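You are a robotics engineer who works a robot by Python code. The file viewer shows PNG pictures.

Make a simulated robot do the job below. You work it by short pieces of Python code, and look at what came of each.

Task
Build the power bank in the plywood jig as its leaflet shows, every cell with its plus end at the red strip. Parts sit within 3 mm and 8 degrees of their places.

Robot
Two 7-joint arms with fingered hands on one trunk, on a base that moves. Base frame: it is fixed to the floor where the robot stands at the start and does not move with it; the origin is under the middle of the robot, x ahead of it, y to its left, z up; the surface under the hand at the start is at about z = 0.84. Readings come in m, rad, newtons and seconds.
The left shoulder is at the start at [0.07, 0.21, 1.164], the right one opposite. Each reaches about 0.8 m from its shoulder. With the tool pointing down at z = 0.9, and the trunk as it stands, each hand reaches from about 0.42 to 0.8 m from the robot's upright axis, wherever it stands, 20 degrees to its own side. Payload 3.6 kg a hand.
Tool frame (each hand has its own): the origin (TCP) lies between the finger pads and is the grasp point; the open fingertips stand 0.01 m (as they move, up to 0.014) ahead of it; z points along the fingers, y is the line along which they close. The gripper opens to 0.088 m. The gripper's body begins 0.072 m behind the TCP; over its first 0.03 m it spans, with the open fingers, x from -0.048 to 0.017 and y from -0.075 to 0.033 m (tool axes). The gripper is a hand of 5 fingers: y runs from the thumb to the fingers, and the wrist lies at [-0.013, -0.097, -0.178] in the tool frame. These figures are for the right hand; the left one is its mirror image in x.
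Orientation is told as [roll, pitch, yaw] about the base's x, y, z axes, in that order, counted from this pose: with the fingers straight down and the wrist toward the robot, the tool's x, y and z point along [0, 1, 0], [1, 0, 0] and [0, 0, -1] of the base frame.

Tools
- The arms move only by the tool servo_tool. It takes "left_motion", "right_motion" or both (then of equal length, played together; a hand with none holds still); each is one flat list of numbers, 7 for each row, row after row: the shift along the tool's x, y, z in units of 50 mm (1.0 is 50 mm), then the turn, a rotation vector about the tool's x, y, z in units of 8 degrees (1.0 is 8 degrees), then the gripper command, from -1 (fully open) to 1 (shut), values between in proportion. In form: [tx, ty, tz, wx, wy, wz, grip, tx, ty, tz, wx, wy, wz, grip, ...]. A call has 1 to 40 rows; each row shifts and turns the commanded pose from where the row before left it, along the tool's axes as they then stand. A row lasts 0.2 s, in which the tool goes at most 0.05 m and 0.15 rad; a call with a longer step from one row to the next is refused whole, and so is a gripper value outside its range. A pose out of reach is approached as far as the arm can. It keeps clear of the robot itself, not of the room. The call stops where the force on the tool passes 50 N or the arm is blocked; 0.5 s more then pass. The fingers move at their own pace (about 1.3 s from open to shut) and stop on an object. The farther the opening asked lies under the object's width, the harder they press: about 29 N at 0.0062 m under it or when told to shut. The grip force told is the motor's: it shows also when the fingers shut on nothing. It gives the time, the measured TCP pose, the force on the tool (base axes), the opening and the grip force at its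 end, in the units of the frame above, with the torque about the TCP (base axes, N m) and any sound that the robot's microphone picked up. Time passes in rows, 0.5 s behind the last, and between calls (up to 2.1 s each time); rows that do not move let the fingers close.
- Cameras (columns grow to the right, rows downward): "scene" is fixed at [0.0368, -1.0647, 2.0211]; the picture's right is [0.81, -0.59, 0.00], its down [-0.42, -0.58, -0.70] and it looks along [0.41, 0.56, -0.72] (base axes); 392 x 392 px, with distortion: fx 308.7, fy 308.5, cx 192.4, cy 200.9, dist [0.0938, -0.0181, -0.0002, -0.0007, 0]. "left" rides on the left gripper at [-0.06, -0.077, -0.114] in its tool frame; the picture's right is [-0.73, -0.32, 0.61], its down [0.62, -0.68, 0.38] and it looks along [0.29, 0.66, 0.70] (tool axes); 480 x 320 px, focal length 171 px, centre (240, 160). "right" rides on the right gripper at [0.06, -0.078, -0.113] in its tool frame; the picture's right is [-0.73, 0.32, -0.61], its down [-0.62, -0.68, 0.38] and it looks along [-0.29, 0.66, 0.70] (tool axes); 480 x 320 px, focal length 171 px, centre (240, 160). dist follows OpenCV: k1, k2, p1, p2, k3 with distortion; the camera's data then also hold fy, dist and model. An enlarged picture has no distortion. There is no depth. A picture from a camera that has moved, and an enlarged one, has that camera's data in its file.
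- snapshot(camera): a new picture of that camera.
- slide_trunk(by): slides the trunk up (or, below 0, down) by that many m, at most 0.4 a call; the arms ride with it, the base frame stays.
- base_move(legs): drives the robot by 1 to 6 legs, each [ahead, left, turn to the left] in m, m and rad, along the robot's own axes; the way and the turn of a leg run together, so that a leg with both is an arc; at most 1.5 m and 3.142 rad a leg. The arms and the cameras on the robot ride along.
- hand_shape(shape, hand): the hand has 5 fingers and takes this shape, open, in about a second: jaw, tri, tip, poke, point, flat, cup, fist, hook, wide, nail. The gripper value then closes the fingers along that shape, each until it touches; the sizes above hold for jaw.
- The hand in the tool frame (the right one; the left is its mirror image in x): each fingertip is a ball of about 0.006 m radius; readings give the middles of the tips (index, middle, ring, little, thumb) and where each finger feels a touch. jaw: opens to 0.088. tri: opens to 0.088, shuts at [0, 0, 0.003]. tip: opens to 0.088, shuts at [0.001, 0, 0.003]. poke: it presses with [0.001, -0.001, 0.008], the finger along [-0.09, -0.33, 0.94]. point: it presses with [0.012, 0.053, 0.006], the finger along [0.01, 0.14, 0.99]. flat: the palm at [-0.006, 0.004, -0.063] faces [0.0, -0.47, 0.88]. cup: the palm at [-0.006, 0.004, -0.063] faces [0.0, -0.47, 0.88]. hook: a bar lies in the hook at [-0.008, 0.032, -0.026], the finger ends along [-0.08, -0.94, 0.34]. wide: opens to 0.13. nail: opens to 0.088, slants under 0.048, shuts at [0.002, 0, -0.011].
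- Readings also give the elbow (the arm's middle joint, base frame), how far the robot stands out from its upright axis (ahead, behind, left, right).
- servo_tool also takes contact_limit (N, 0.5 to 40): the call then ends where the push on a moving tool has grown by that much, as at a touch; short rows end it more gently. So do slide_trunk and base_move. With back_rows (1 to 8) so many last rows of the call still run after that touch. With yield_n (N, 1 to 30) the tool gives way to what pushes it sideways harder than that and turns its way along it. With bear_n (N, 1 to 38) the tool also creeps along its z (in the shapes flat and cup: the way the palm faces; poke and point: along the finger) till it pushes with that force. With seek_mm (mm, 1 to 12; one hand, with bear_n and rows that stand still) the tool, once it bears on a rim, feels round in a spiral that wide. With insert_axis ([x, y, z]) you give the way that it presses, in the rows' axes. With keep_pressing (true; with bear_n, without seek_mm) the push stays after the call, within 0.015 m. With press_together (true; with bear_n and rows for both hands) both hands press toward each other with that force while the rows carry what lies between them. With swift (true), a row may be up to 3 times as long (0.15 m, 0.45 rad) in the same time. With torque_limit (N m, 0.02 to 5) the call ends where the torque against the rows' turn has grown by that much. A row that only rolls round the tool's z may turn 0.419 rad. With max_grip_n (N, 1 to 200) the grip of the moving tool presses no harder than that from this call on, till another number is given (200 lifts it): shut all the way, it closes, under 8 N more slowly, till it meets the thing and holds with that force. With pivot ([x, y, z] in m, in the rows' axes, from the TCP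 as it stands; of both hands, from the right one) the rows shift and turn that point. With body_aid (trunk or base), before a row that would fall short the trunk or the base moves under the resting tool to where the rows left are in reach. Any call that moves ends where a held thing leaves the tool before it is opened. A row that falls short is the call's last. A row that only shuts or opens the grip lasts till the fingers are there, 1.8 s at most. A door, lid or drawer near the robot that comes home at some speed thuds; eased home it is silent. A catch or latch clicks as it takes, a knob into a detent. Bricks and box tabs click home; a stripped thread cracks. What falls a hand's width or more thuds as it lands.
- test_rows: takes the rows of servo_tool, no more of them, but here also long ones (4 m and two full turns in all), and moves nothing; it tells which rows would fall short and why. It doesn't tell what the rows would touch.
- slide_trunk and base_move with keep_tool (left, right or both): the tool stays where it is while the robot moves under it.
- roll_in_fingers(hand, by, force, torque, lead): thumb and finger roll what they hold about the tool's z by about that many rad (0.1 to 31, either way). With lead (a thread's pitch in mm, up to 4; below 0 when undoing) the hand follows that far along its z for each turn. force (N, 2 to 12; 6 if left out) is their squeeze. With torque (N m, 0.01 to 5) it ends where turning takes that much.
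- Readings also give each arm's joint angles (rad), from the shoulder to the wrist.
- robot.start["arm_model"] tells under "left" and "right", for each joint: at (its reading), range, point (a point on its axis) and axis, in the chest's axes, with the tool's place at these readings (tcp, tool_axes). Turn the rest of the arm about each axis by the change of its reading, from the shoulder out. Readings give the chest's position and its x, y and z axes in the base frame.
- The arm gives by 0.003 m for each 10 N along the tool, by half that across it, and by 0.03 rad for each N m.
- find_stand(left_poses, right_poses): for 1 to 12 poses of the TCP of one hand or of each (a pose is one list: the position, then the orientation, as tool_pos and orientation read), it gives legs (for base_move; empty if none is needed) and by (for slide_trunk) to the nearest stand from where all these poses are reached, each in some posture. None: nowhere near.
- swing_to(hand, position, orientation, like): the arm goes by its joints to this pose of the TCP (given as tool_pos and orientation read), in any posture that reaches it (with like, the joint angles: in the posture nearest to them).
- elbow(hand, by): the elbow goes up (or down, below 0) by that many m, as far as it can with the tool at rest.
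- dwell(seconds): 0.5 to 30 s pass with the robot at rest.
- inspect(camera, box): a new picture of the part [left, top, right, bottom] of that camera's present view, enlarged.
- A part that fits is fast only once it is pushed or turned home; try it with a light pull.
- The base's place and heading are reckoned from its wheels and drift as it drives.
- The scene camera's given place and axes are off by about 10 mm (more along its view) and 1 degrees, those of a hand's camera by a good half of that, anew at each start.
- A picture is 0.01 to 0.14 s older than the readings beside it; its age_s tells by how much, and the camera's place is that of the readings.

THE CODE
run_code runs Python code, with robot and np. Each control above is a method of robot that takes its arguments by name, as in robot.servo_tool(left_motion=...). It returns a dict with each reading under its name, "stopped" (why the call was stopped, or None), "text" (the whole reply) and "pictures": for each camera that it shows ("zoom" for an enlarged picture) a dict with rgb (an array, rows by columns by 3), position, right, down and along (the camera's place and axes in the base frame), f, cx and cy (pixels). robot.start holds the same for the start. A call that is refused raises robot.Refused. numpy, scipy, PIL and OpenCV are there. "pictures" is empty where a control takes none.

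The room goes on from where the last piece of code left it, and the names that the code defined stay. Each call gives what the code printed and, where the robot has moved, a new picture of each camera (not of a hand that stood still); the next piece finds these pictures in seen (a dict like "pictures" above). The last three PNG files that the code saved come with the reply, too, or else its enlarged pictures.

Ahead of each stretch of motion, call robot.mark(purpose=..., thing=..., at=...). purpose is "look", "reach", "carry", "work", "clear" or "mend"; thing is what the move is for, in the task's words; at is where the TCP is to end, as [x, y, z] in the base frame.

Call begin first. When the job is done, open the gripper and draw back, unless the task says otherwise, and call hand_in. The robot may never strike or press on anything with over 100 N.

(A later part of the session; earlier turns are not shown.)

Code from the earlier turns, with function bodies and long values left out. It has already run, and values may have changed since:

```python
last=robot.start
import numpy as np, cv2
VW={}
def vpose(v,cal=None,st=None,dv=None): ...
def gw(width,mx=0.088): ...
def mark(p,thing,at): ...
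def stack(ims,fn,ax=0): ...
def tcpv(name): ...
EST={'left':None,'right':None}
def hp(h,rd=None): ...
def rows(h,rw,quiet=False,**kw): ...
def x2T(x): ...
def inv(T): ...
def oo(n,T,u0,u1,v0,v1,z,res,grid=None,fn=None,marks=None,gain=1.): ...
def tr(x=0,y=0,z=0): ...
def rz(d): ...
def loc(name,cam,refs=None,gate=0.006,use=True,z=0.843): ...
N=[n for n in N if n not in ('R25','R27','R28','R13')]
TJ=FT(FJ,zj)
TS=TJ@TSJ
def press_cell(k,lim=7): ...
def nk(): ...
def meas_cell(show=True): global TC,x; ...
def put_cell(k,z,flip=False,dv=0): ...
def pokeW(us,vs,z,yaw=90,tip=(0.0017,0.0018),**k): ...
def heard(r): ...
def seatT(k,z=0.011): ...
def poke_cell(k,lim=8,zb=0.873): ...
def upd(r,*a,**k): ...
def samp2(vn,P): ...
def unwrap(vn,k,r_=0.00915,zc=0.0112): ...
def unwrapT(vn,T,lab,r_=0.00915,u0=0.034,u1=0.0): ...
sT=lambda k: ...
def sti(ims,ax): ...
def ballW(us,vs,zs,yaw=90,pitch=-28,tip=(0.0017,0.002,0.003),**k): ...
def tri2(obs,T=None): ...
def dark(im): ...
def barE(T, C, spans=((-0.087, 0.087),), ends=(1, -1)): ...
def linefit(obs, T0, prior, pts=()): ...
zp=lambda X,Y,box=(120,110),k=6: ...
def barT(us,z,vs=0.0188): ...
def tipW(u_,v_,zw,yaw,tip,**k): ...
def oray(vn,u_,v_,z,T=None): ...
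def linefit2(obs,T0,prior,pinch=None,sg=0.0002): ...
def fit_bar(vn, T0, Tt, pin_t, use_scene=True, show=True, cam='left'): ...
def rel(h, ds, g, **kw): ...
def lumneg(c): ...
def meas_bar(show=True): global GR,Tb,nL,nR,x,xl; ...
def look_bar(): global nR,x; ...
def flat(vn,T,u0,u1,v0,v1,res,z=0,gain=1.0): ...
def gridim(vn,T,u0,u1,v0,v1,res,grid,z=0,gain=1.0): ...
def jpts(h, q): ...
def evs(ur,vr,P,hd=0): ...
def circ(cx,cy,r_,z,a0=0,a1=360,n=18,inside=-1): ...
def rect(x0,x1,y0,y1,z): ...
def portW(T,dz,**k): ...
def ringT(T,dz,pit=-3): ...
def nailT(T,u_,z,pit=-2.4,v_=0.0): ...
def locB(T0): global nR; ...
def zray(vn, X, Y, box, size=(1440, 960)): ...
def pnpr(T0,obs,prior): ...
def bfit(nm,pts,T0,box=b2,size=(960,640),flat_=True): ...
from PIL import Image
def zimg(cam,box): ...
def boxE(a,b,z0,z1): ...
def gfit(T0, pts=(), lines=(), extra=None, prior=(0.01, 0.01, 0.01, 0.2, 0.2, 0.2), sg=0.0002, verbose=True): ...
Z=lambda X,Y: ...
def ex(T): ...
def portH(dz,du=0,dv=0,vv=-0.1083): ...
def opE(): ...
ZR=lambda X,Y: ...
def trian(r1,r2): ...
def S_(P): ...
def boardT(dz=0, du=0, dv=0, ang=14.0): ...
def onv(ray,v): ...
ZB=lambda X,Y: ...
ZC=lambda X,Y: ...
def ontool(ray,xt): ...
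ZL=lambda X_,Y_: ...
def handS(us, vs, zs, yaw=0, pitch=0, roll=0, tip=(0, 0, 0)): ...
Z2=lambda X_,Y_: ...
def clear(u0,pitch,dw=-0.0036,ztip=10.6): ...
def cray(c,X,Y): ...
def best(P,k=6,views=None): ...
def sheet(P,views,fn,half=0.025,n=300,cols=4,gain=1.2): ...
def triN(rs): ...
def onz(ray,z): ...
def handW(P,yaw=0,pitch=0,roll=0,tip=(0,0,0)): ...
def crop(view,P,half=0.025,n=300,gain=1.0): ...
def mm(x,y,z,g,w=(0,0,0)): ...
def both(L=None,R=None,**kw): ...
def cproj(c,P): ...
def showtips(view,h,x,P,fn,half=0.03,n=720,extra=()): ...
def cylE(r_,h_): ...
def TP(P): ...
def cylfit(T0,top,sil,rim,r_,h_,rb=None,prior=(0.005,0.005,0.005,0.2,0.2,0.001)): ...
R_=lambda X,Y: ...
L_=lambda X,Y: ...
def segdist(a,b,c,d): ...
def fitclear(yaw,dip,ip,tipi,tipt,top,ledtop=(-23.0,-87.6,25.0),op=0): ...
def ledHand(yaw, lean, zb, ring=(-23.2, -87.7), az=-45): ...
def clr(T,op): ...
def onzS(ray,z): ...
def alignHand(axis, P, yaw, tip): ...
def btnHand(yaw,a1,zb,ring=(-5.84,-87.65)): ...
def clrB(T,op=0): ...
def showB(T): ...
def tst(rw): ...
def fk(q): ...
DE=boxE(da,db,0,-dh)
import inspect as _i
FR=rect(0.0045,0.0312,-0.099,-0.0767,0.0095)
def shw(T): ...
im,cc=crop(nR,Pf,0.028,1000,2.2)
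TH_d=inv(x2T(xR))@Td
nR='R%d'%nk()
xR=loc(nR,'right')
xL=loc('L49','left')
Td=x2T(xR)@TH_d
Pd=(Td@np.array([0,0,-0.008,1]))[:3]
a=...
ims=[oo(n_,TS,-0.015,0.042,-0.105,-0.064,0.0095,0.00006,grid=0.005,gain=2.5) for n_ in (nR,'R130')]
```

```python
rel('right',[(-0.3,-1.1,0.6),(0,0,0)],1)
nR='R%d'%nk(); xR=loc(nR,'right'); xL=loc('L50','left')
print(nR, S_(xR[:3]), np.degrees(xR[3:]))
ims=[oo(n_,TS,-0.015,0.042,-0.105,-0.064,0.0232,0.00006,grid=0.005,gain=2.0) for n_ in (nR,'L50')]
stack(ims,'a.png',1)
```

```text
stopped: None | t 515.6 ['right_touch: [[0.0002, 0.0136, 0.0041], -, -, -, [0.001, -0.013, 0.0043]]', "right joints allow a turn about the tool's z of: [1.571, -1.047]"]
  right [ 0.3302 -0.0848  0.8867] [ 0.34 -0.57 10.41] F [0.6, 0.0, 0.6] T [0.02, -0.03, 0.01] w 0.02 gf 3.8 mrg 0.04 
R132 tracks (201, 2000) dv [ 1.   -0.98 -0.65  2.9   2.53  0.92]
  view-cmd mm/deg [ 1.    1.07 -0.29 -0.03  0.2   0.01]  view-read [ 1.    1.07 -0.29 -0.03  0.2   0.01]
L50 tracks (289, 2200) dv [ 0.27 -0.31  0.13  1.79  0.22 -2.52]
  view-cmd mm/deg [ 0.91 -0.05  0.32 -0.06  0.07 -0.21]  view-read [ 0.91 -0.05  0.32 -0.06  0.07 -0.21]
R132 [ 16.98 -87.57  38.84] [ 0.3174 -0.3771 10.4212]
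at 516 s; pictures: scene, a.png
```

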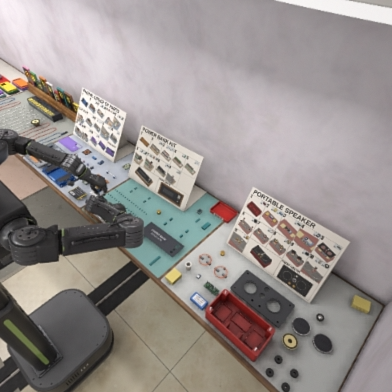

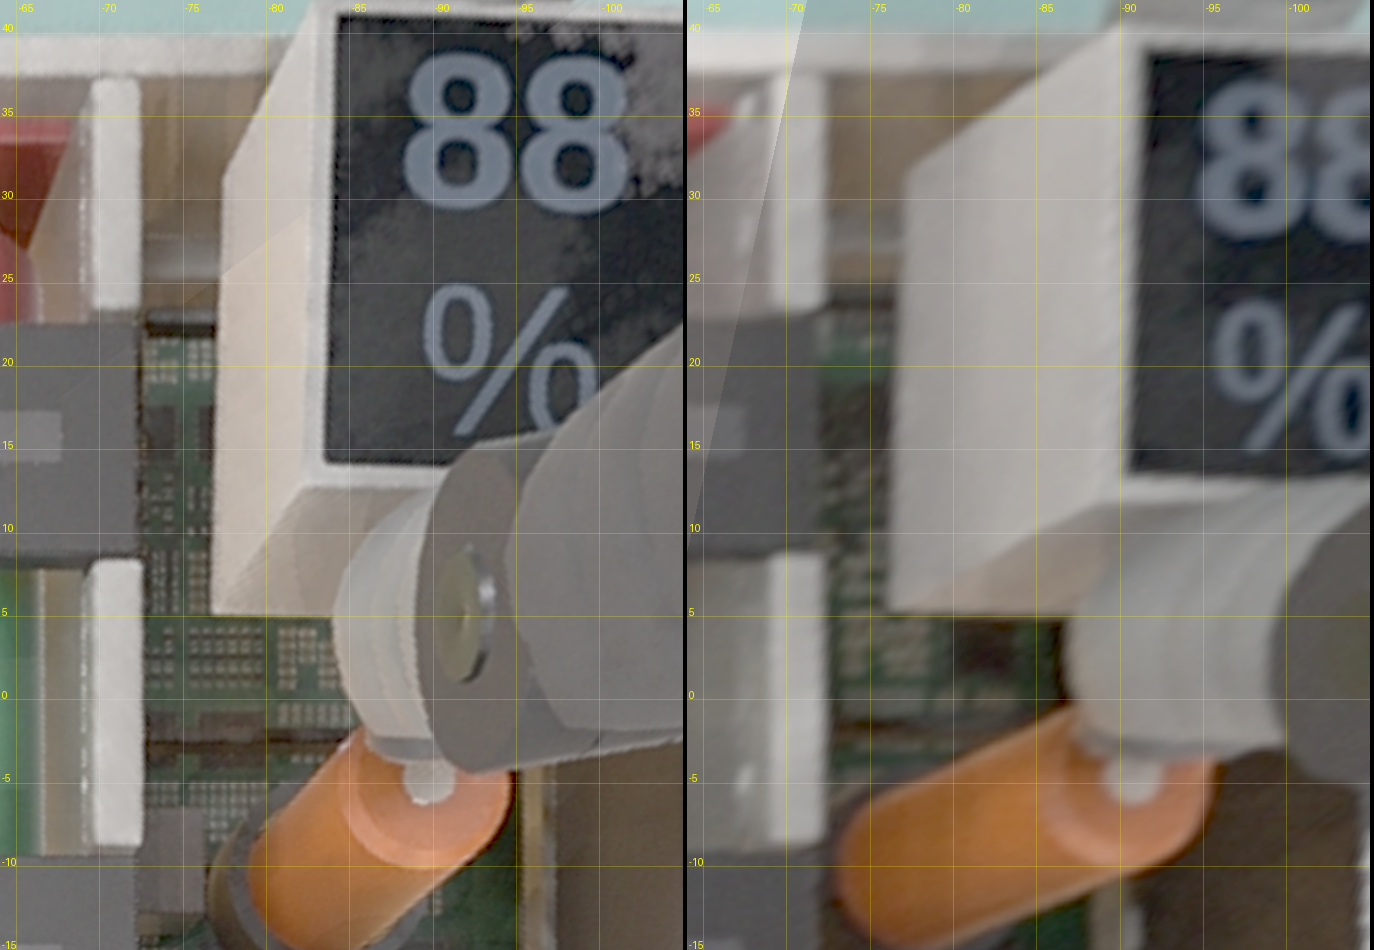

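```python
r1=mm(0.0,-0.7,-0.5,1); r1[5]=-1.2/8
print(r1)
rows('right',[r1,mm(0,0,0,1)])
nR='R%d'%nk(); xR=loc(nR,'right'); xL=loc('L51','left')
print(nR, S_(xR[:3]), np.degrees(xR[3:]))
ims=[oo(n_,TS,-0.015,0.042,-0.105,-0.064,0.0235,0.00006,grid=0.005,gain=2.0) for n_ in (nR,'L51')]
stack(ims,'a.png',1)
```

```text
[0.0, -0.013999999999999999, -0.01, 0.0, 0.0, -0.15, 1]
stopped: None | t 516.3 ['right_touch: [[-0.0001, 0.0145, 0.0023], -, -, -, [0.0004, -0.0119, 0.0036]]', "right joints allow a turn about the tool's z of: [1.571, -1.047]"]
  right [ 0.3304 -0.0843  0.8873] [ 0.34 -0.46 11.44] F [-0.6, 0.6, 0.5] T [0.0, -0.01, 0.0] w 0.02 gf 4.3 mrg 0.05 
R133 tracks (199, 2095) dv [-0.24  0.39 -1.77  1.58  3.15 -0.52]
  view-cmd mm/deg [ 0.38  0.07 -0.28  0.03  0.08 -0.07]  view-read [ 0.38  0.07 -0.28  0.03  0.08 -0.07]
L51 tracks (279, 2372) dv [ 0.2  -0.29  0.13  1.8   0.51 -2.48]
  view-cmd mm/deg [ 0.92 -0.03  0.41 -0.06 -0.03 -0.21]  view-read [ 0.92 -0.03  0.41 -0.06 -0.03 -0.21]
R133 [ 16.49 -87.99  39.44] [ 0.3784 -0.3808 11.3779]
at 516 s; pictures: scene, a.png
```

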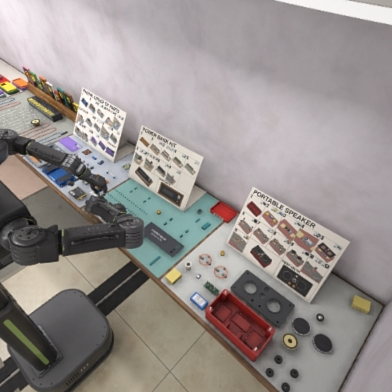

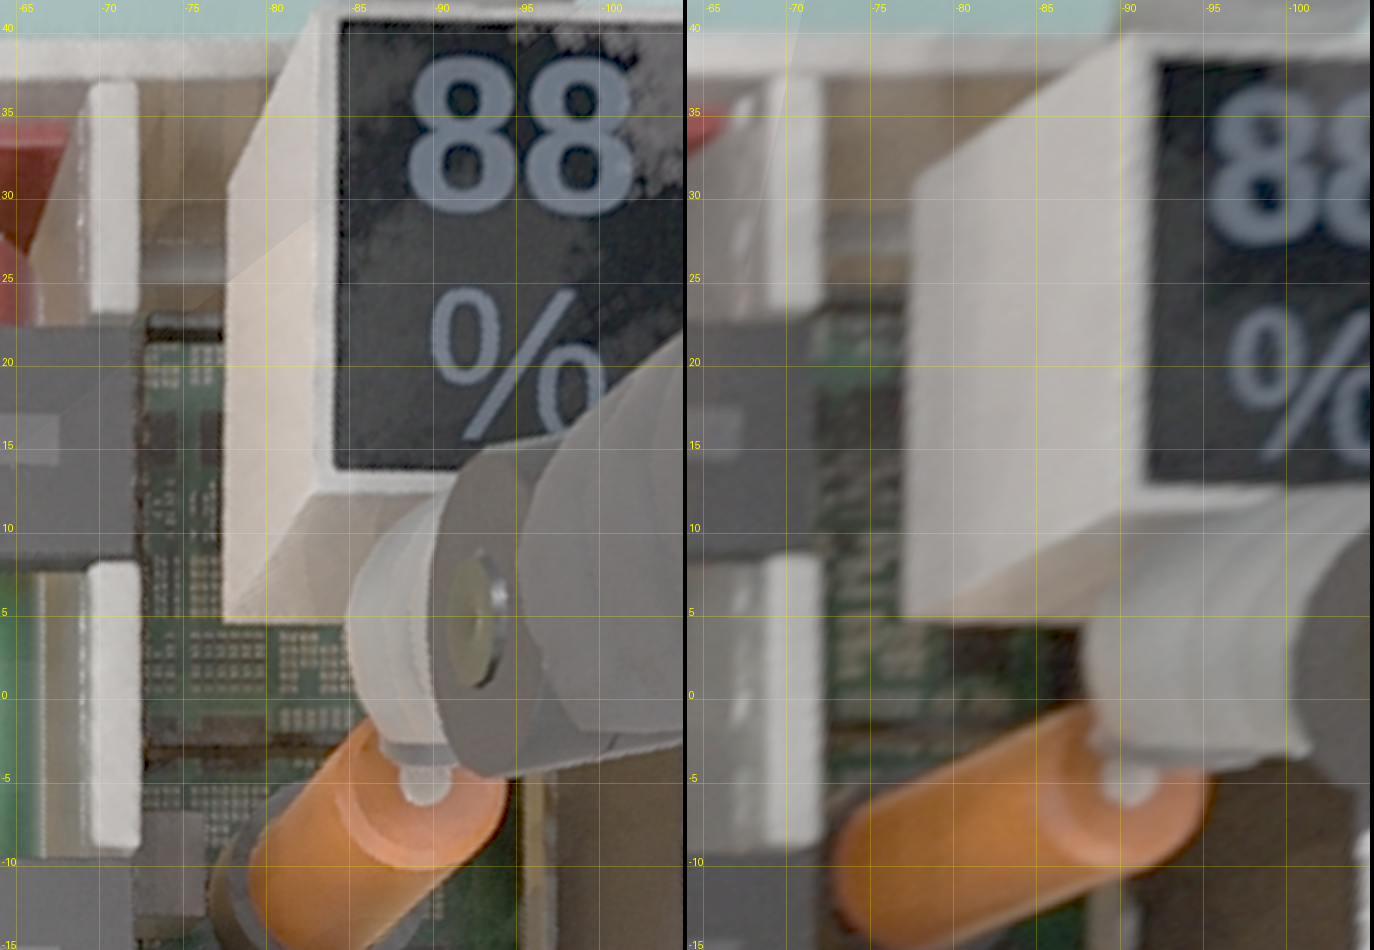

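```python
rel('right',[(0.0,0.5,0.0)],1)
nR='R%d'%nk(); xR=loc(nR,'right'); xL=loc('L52','left')
print(nR, S_(xR[:3]), np.degrees(xR[3:]))
ims=[oo(n_,TS,-0.015,0.042,-0.105,-0.064,0.023,0.00006,grid=0.005,gain=2.0) for n_ in (nR,'L52')]
stack(ims,'a.png',1)
```

```text
stopped: None | t 516.9 ['right_touch: [[-0.0003, 0.0136, 0.0035], -, -, -, [0.001, -0.0123, 0.0025]]', "right joints allow a turn about the tool's z of: [1.571, -1.047]"]
  right [ 0.3307 -0.0807  0.8888] [ 0.34 -0.46 11.44] F [0.7, -0.3, -0.6] T [0.01, 0.01, -0.03] w 0.02 gf 2.8 mrg 0.05 
R134 tracks (199, 2270) dv [ 0.    0.25 -0.57  2.92  2.02  1.09]
  view-cmd mm/deg [-0.15 -2.   -1.69  0.09  0.08 -0.  ]  view-read [-0.15 -2.   -1.69  0.09  0.08 -0.  ]
L52 tracks (284, 2632) dv [ 0.2  -0.33  0.16  1.93  0.54 -2.47]
  view-cmd mm/deg [ 0.9  -0.07  0.43 -0.06 -0.02 -0.2 ]  view-read [ 0.9  -0.07  0.43 -0.06 -0.02 -0.2 ]
R134 [ 16.51 -86.45  39.53] [ 0.4382 -0.3828 11.4436]
at 517 s; pictures: scene, a.png
```

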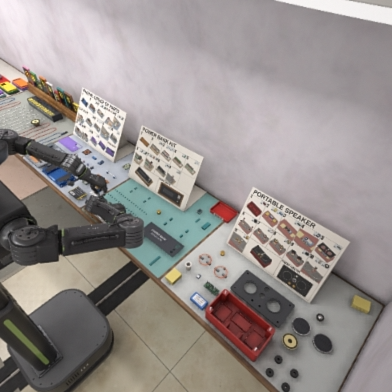

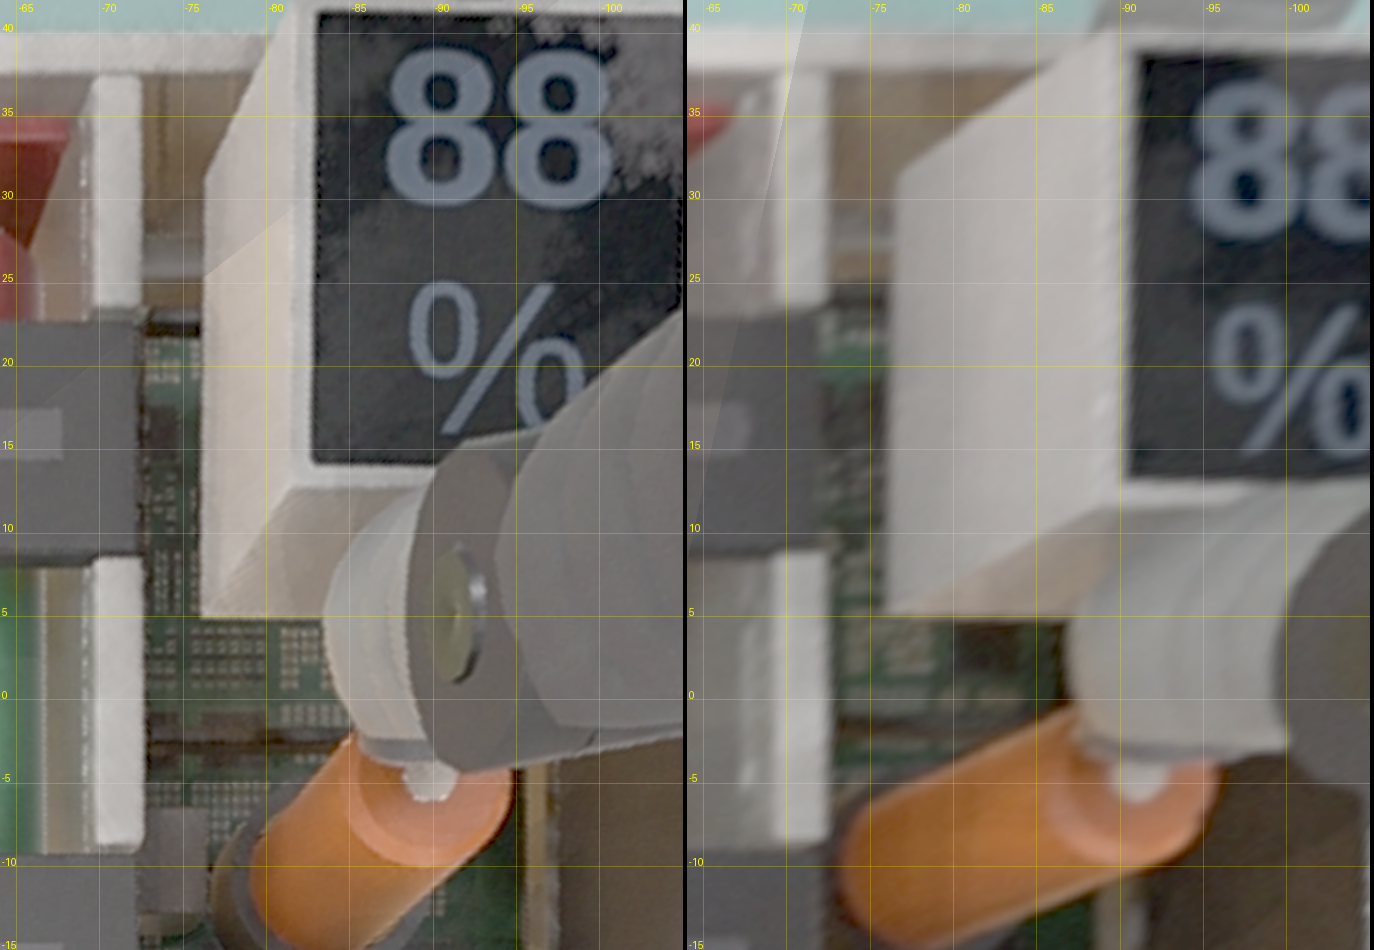

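```python
g0=gw(0.029); print(g0)
Rt=x2T(hp('right'))[:3,:3]
d=Rt.T@TS[:3,:3]@np.array([0,-0.45,0])
rows('right',[mm(d[0],d[1],d[2],1),mm(0,0,0,1),mm(0,0,0,1),mm(0,0,0,g0),mm(0,0,0,g0)])
nR='R%d'%nk(); xR=loc(nR,'right'); xL=loc('L53','left')
print(nR, S_(xR[:3]), np.degrees(xR[3:]))
Td=TS@tr(0.0178,-0.0883,0.0218) if _i.signature(tr).parameters.__len__()==3 else TS@tr([0.0178,-0.0883,0.0218])
Pd=(Td@np.array([0,0,0,1]))[:3]
cR=showtips(nR,'right',xR,Pd,'a.png',0.03,900,extra=[(Td,DE)])
cLf=showtips('L53','left',xL,Pd,'b.png',0.03,900,extra=[(Td,DE)])
```

```text
0.34090909090909083
stopped: None | t 518.9 ['right_mean force: [0.12, -0.09, 0.0]', "right joints allow a turn about the tool's z of: [1.571, -1.047]"]
  right [ 0.3306 -0.0826  0.8874] [ 0.34 -0.46 11.44] F [-0.5, -0.6, 0.4] T [0.0, 0.0, 0.0] w 0.0271 gf 0.0 mrg 0.06 
R135 tracks (209, 2596) dv [ 1.08  1.18 -1.14  0.96  2.42 -1.63]
  view-cmd mm/deg [ 0.31 -0.76 -0.7   0.08  0.09 -0.01]  view-read [ 0.31 -0.76 -0.7   0.08  0.09 -0.01]
L53 tracks (262, 2798) dv [ 0.2  -0.33  0.11  1.88  0.48 -2.41]
  view-cmd mm/deg [ 0.89 -0.08  0.37 -0.05 -0.02 -0.2 ]  view-read [ 0.89 -0.08  0.37 -0.05 -0.02 -0.2 ]
R135 [ 16.76 -87.17  39.13] [ 0.4221 -0.3685 11.4337]
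at 519 s; pictures: scene, right, a.png, b.png
```

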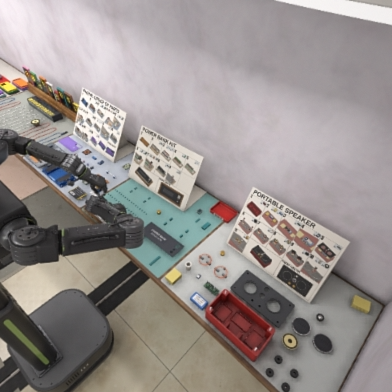

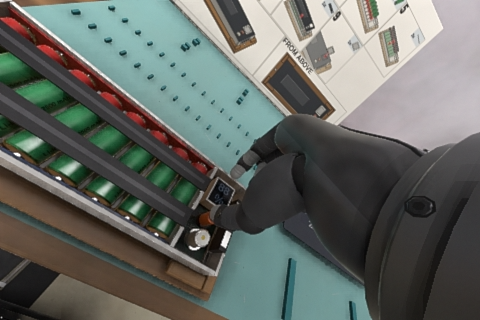

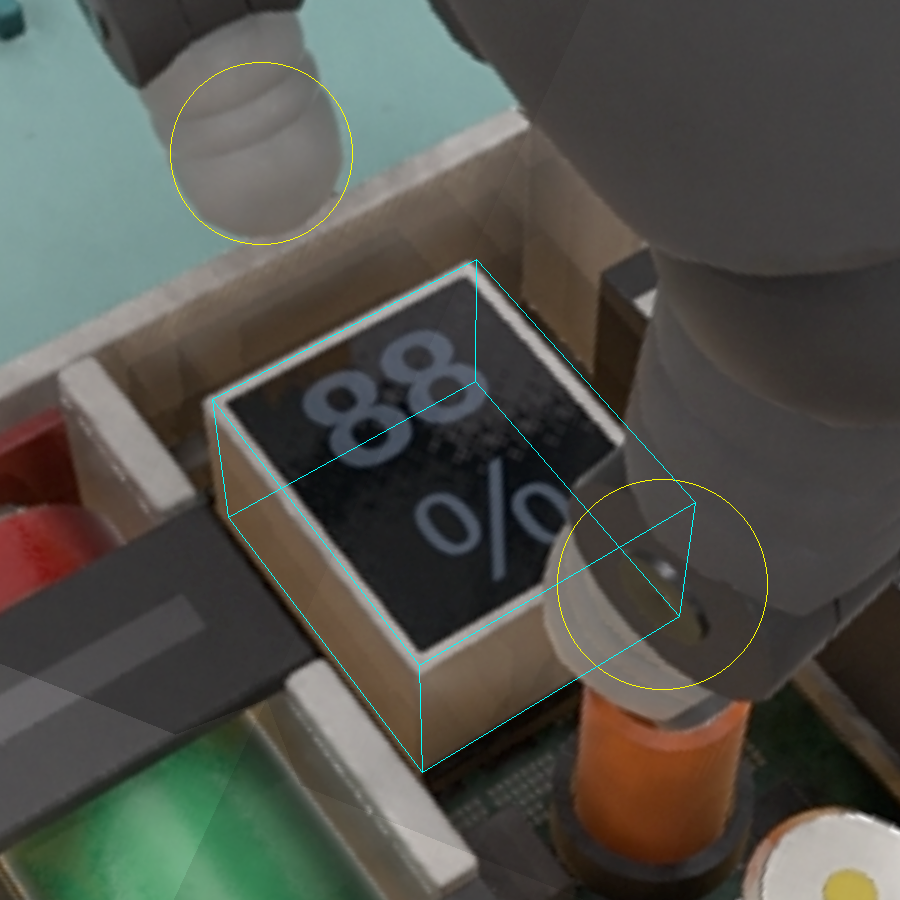

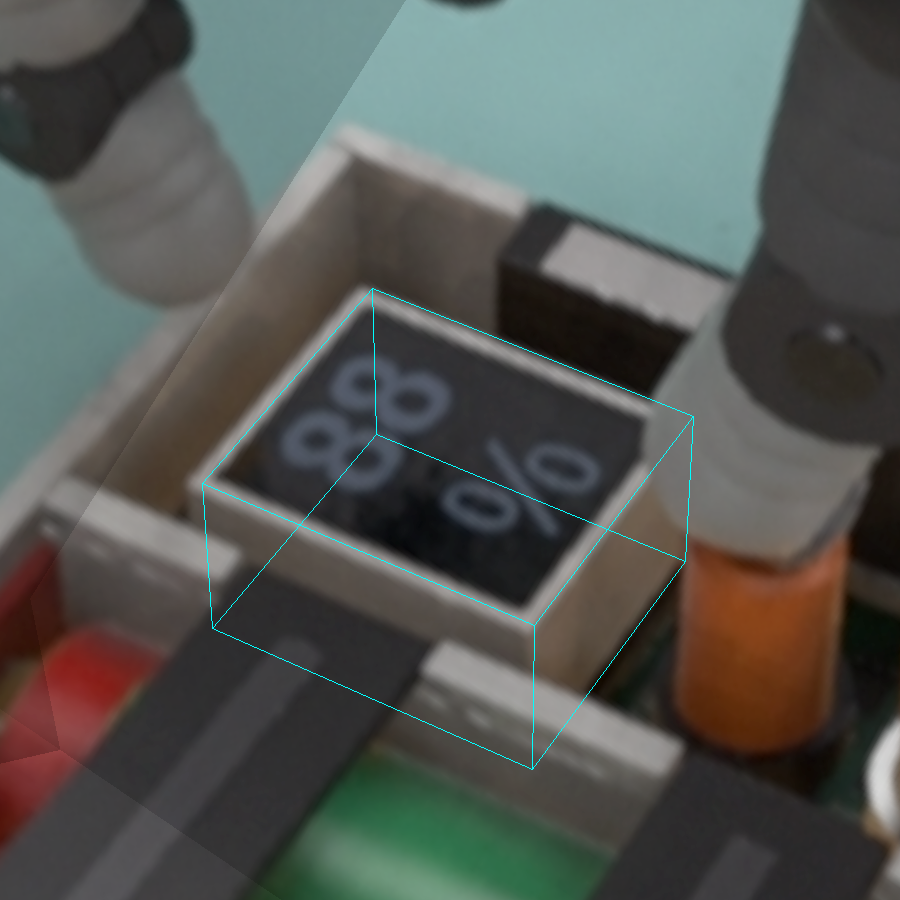

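```python
for a,b in [((205,402),(190,482)),((470,262),(360,287)),((418,669),(532,625)),((850,888),None)]:
    if b is None: continue
    p=triN([R_(*a),L_(*b)]); print(S_(p[0]),p[1:])
print(last['right_fingertips'], last['right_joint angles'])
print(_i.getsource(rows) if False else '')
```

```text
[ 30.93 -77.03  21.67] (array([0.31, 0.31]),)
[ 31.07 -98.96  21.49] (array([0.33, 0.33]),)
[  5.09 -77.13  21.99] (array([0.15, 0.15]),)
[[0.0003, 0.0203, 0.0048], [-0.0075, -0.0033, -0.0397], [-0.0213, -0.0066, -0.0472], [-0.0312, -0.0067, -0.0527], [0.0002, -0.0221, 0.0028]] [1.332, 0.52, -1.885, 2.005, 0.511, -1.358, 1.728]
at 519 s; pictures: none, as the robot has not moved
```

```python
mark('work','display',(TS@np.array([0.0138,-0.088,0.0305,1]))[:3])
rel('right',[(-1.5,-0.4,0),(-1.4,-0.4,-1.5),(0,0,-3.0),(0,0,-1.8)],1,max_grip_n=3.5)
r=rows('right',[mm(0,0,0,1)]*6,bear_n=7)
print(last.get('text','')[:200])
```

```text
stopped: None | t 520.4 ["right joints allow a turn about the tool's z of: [1.571, -1.047]"]
  right [ 0.3286 -0.084   0.8818] [ 0.34 -0.46 11.44] F [-0.8, 0.2, 0.3] T [0.01, 0.0, 0.02] w 0.0001 gf 3.5 mrg 0.06 
   >>> HEARD 521.7 ['heard: snap']
stopped: None | t 521.7 ['right_mean force: [-0.17, -0.15, 6.3]', 'right_touch: [-, -, -, -, [0.0014, -0.0045, 0.0068]]', 'heard: snap', "right joints allow a turn about the tool's z of: [1.571, -1.047]"]
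  right [ 0.3281 -0.0842  0.8815] [ 0.34 -0.63 11.5 ] F [-0.2, -0.3, 7.1] T [0.05, 0.04, -0.02] w 0.0001 gf 3.2 mrg 0.06 
time_s: 521.7
left_tool_pos: [0.313, 0.0661, 0.9455]
left_orientation: [0.016, -0.01, -0.627]
left_ft_force: [-0.9, 0.5, 0.4]
left_mean force: [0.15, -0.08, -0.05]
left_wrist_torque: [-0.03, -0.01, -0
at 522 s; pictures: scene, right
```

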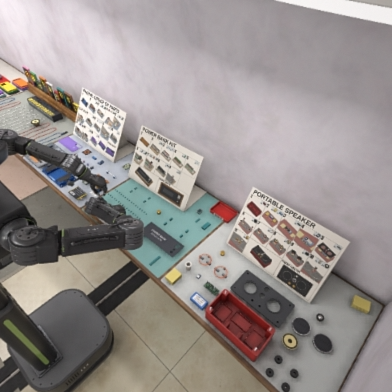

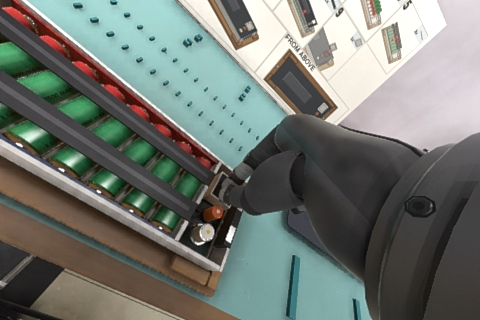

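```python
xL=loc('L54','left')
cLf=showtips('L54','left',xL,Pd,'b.png',0.04,700,extra=[(Td,DE)])
Pl=(TJ@np.array([0.09,-0.30,0.0,1]))[:3]
print(best(Pl,14))
for n_ in ['R79','R98','R99','R121','R122','R123','R130','R135','L18','L19','L20','L21','L39','L40','L41','L42','L43','L44']:
    x=tcpv(n_); print(n_, np.round((inv(TJ)@np.r_[x[:3],1])[:3],3), np.round(np.degrees(x[3:]),0))
ims=[oo(n_,TJ,0.03,0.15,-0.43,-0.17,0.005,0.0002,grid=0.01,gain=1.6) for n_ in ('R98','R121')]
stack(ims,'a.png',0)
```

```text
L54 tracks (243, 2913) dv [ 0.22 -0.29  0.14  1.87  0.56 -2.52]
  view-cmd mm/deg [ 0.87 -0.03  0.36 -0.03  0.07 -0.2 ]  view-read [ 0.87 -0.03  0.36 -0.03  0.07 -0.2 ]
[(np.float64(0.19681869735200955), 'R68'), (np.float64(0.23705907011018967), 'L18'), (np.float64(0.2617142429664588), 'R121'), (np.float64(0.2620184146166445), 'R122'), (np.float64(0.2620476506645516), 'R123'), (np.float64(0.27912656746645187), 'R79'), (np.float64(0.284250778752223), 'R99'), (np.float64(0.2986943904191784), 'R98'), (np.float64(0.31288678829154215), 'R78'), (np.float64(0.31395998731503977), 'R119'), (np.float64(0.31474006298959467), 'L45'), (np.float64(0.3288456967990718), 'R120'), (np.float64(0.3339104984759246), 'R101'), (np.float64(0.3362745361682261), 'R103')]
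R79 [ 0.051 -0.27   0.13 ] [-0. -8.  8.]
R98 [ 0.025 -0.464  0.135] [ 0. -3.  2.]
R99 [-0.029 -0.255  0.069] [ 7. -2. 10.]
R121 [ 0.029 -0.227  0.071] [-0. -0. 15.]
R122 [ 0.029 -0.226  0.071] [-0. -0. 15.]
R123 [ 0.029 -0.226  0.071] [-0. -0. 15.]
R130 [ 0.017 -0.088  0.042] [ 0. -0. 10.]
R135 [ 0.017 -0.087  0.038] [ 0. -0. 11.]
L18 [ 0.144 -0.273  0.124] [  8.  -9. -64.]
L19 [ 0.267 -0.374  0.032] [ 10.  -9. -76.]
L20 [ 0.267 -0.373  0.019] [ 10.  -0. -76.]
L21 [ 0.269 -0.372  0.006] [ 10.   0. -76.]
L39 [-0.008 -0.087  0.056] [  0.  -1. -36.]
L40 [-0.006 -0.088  0.032] [ -0.  -2. -42.]
L41 [-0.007 -0.088  0.027] [ -0.  -2. -42.]
L42 [-0.007 -0.089  0.022] [ -0.  -2. -42.]
L43 [-0.008 -0.087  0.035] [ -0.  -2. -42.]
L44 [-0.022 -0.089  0.039] [ -0.  -0. -43.]
at 522 s; pictures: b.png, a.png
```

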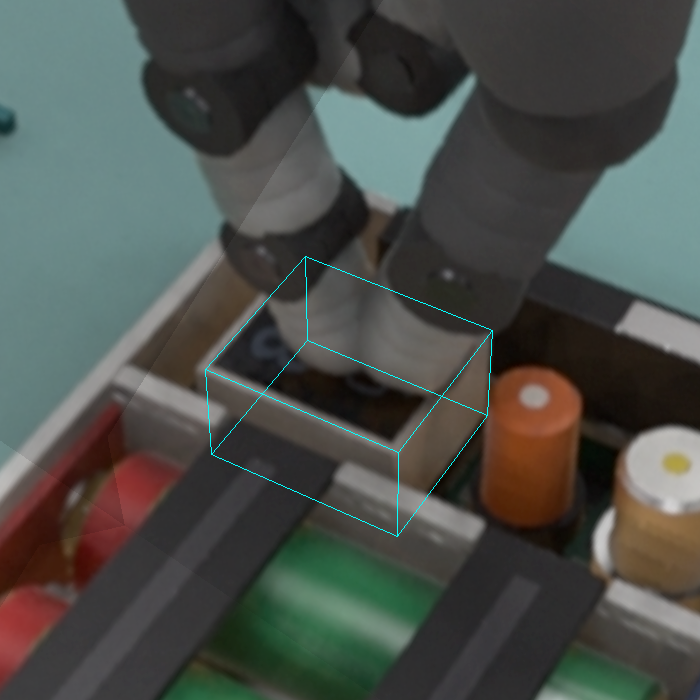

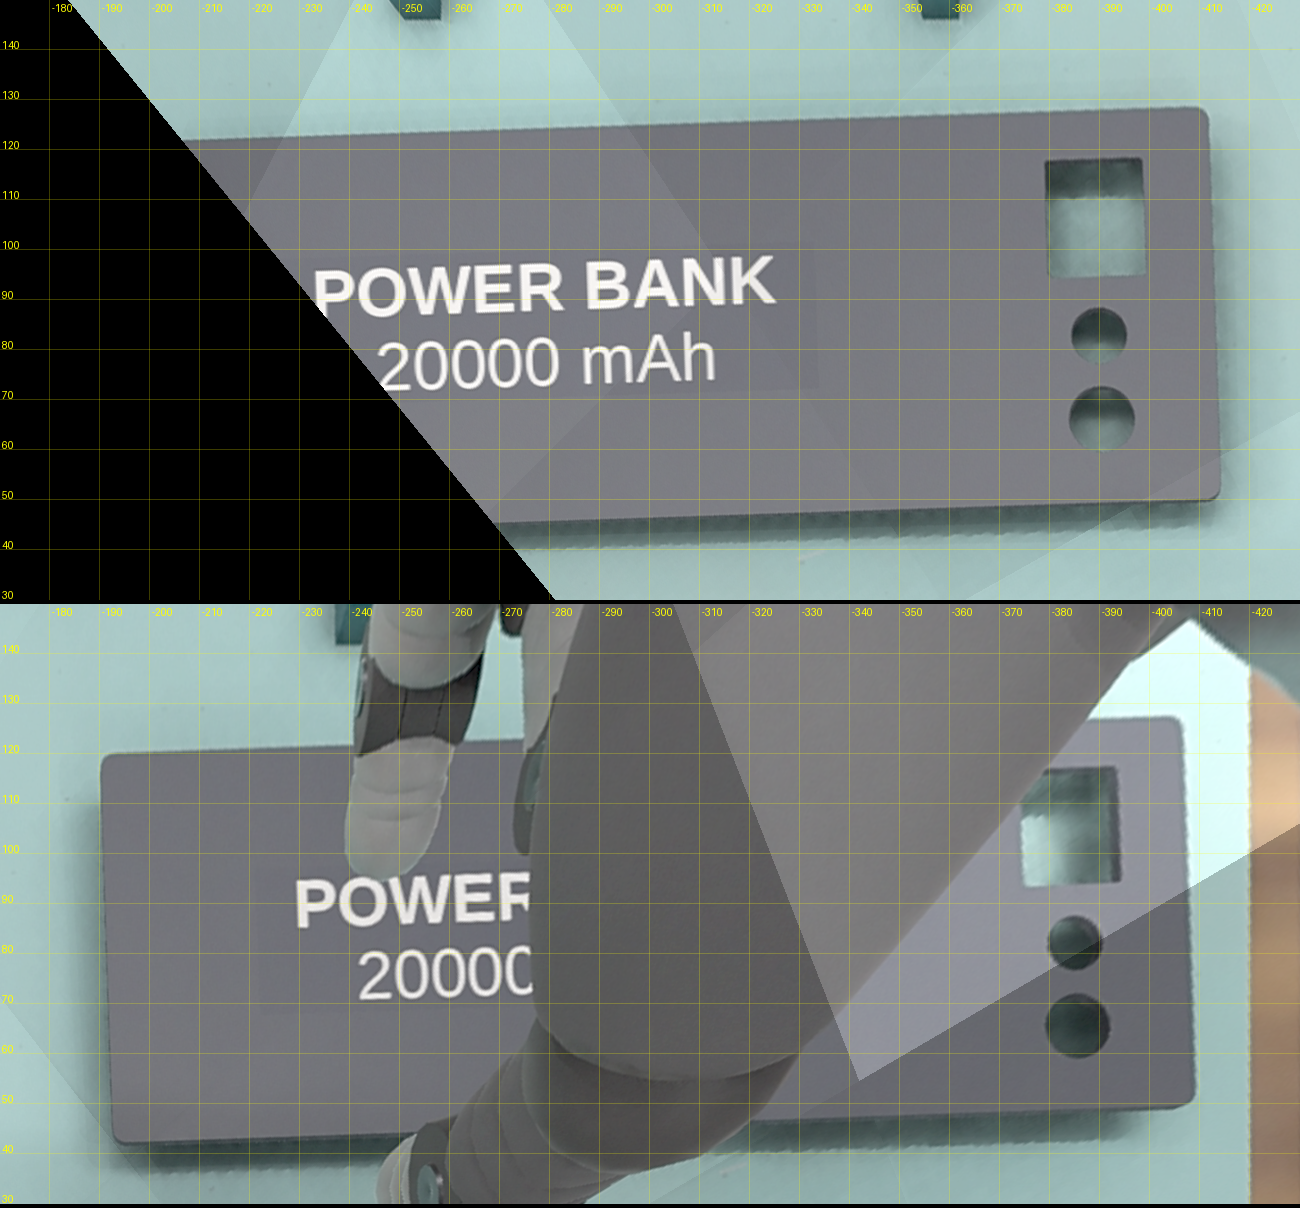

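```python
ims=[oo(n_,TJ,0.03,0.15,-0.43,-0.17,0.001,0.0002,grid=0.01,gain=1.6) for n_ in ('R79','R99')]
stack(ims,'a.png',0)
ims=[oo(n_,TJ,0.03,0.15,-0.43,-0.17,0.001,0.0002,grid=0.01,gain=1.6) for n_ in ('L18','R68')]
stack(ims,'b.png',0)
ims=[oo(n_,TJ,0.03,0.15,-0.43,-0.17,0.001,0.0002,grid=0.01,gain=1.6) for n_ in ('L54','R135')]
stack(ims,'c.png',0)
```

```text
at 522 s; pictures: a.png, b.png, c.png
```

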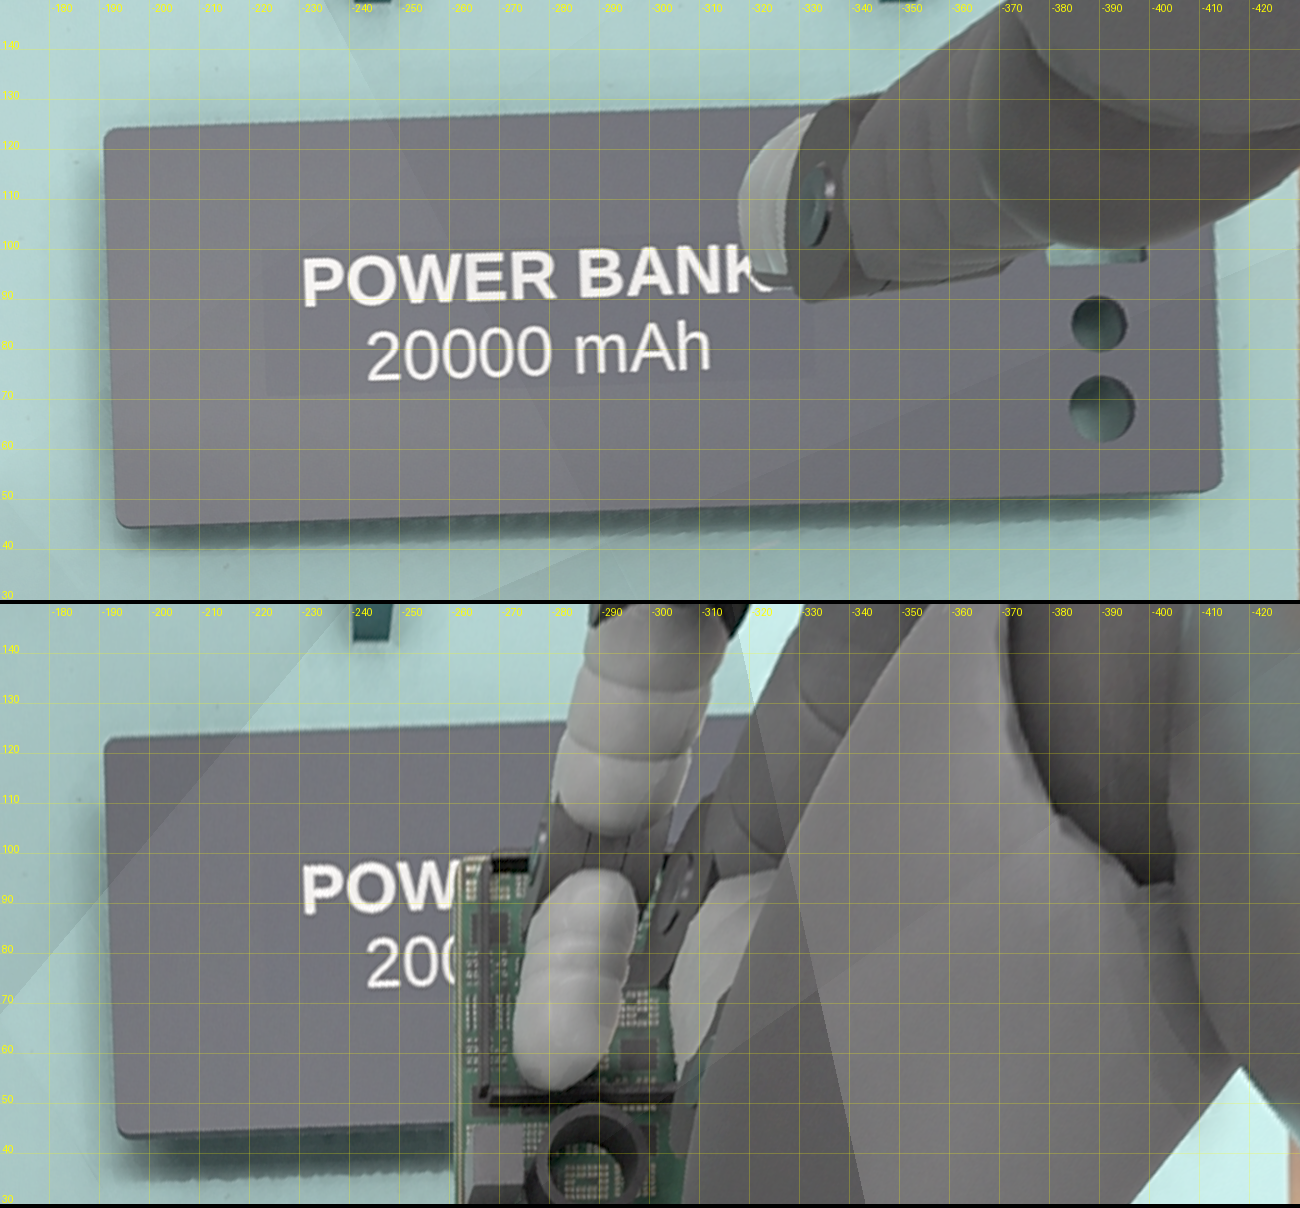

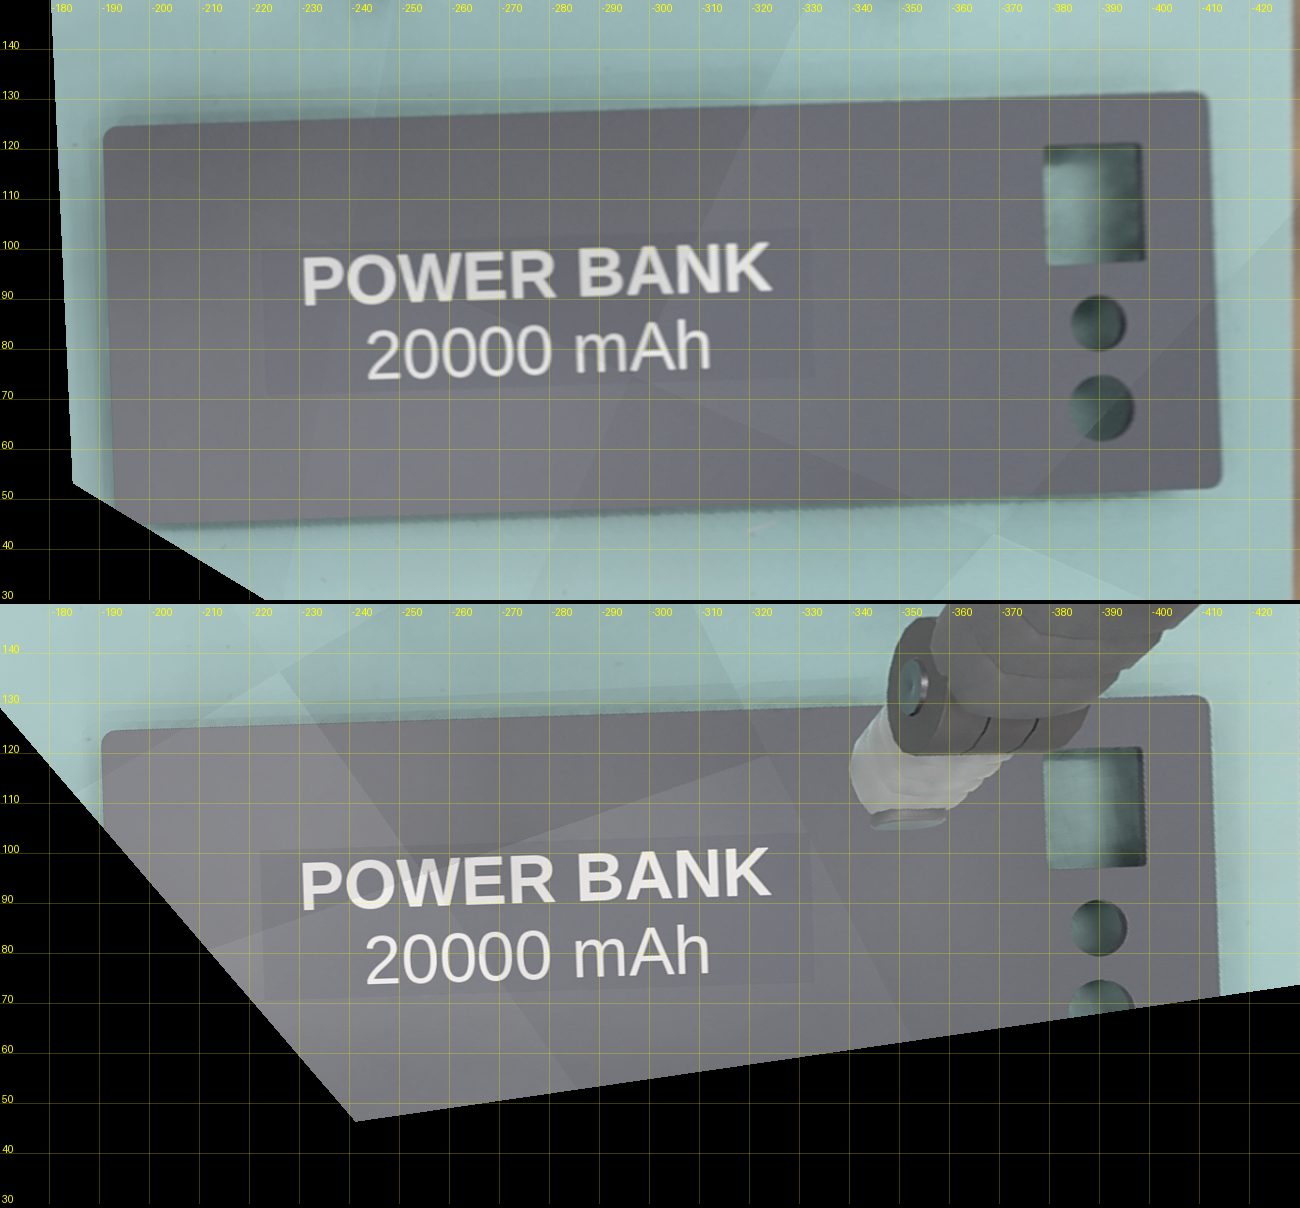

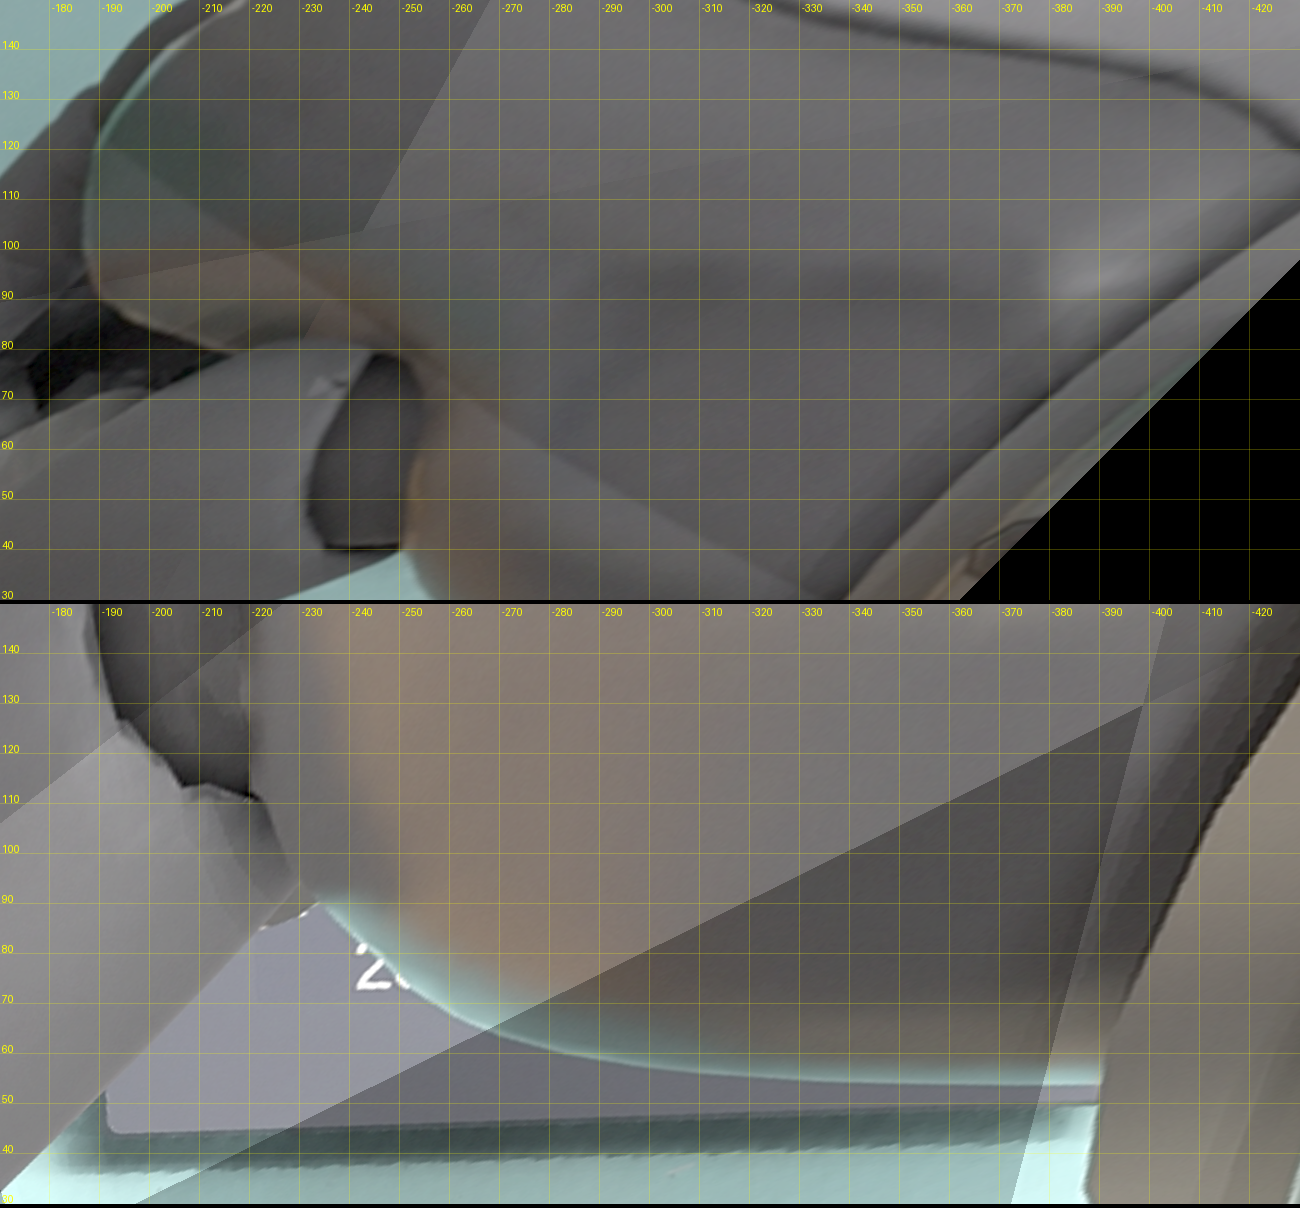

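```python
TL=TJ@tr(0.0882,-0.3027,0.001)@rz(np.radians(1.9))
print(np.round(TL,4))
Pa=(TL@np.array([-0.03,0.10,-0.003,1]))[:3]
def vis(P,k=14):
    out=[]
    for n_ in N:
        try:
            R,C=vpose(n_)[:2]
        except Exception as e:
            continue
        d=P-C; out.append((np.degrees(np.arcsin(-d[2]/np.linalg.norm(d))),np.linalg.norm(d),n_))
    return sorted(out)
vv=[v for v in vis(Pa) if v[1]<0.42]
print([(round(a),round(b,2),c) for a,b,c in vv[:40]])
```

```text
[[ 0.9833 -0.1823  0.      0.4403]
 [ 0.1823  0.9833  0.     -0.2825]
 [ 0.      0.      1.      0.8498]
 [ 0.      0.      0.      1.    ]]
[]
at 522 s; pictures: none, as the robot has not moved
```

```python
TL=TJ@tr(0.0882,-0.3027,0.001)@rz(1.9)
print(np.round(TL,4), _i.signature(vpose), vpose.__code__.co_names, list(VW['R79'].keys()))
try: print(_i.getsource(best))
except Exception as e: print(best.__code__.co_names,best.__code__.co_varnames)
```

```text
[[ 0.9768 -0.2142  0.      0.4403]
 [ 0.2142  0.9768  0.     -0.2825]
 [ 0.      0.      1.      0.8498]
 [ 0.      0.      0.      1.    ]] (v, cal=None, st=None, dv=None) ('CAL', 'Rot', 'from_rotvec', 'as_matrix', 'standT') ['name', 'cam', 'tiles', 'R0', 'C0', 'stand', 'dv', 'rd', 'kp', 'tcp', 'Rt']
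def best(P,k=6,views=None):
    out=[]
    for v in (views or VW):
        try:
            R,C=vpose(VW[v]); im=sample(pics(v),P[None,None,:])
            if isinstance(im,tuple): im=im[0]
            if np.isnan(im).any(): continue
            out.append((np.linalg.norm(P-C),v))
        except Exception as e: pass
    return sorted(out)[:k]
at 522 s; pictures: none, as the robot has not moved
```

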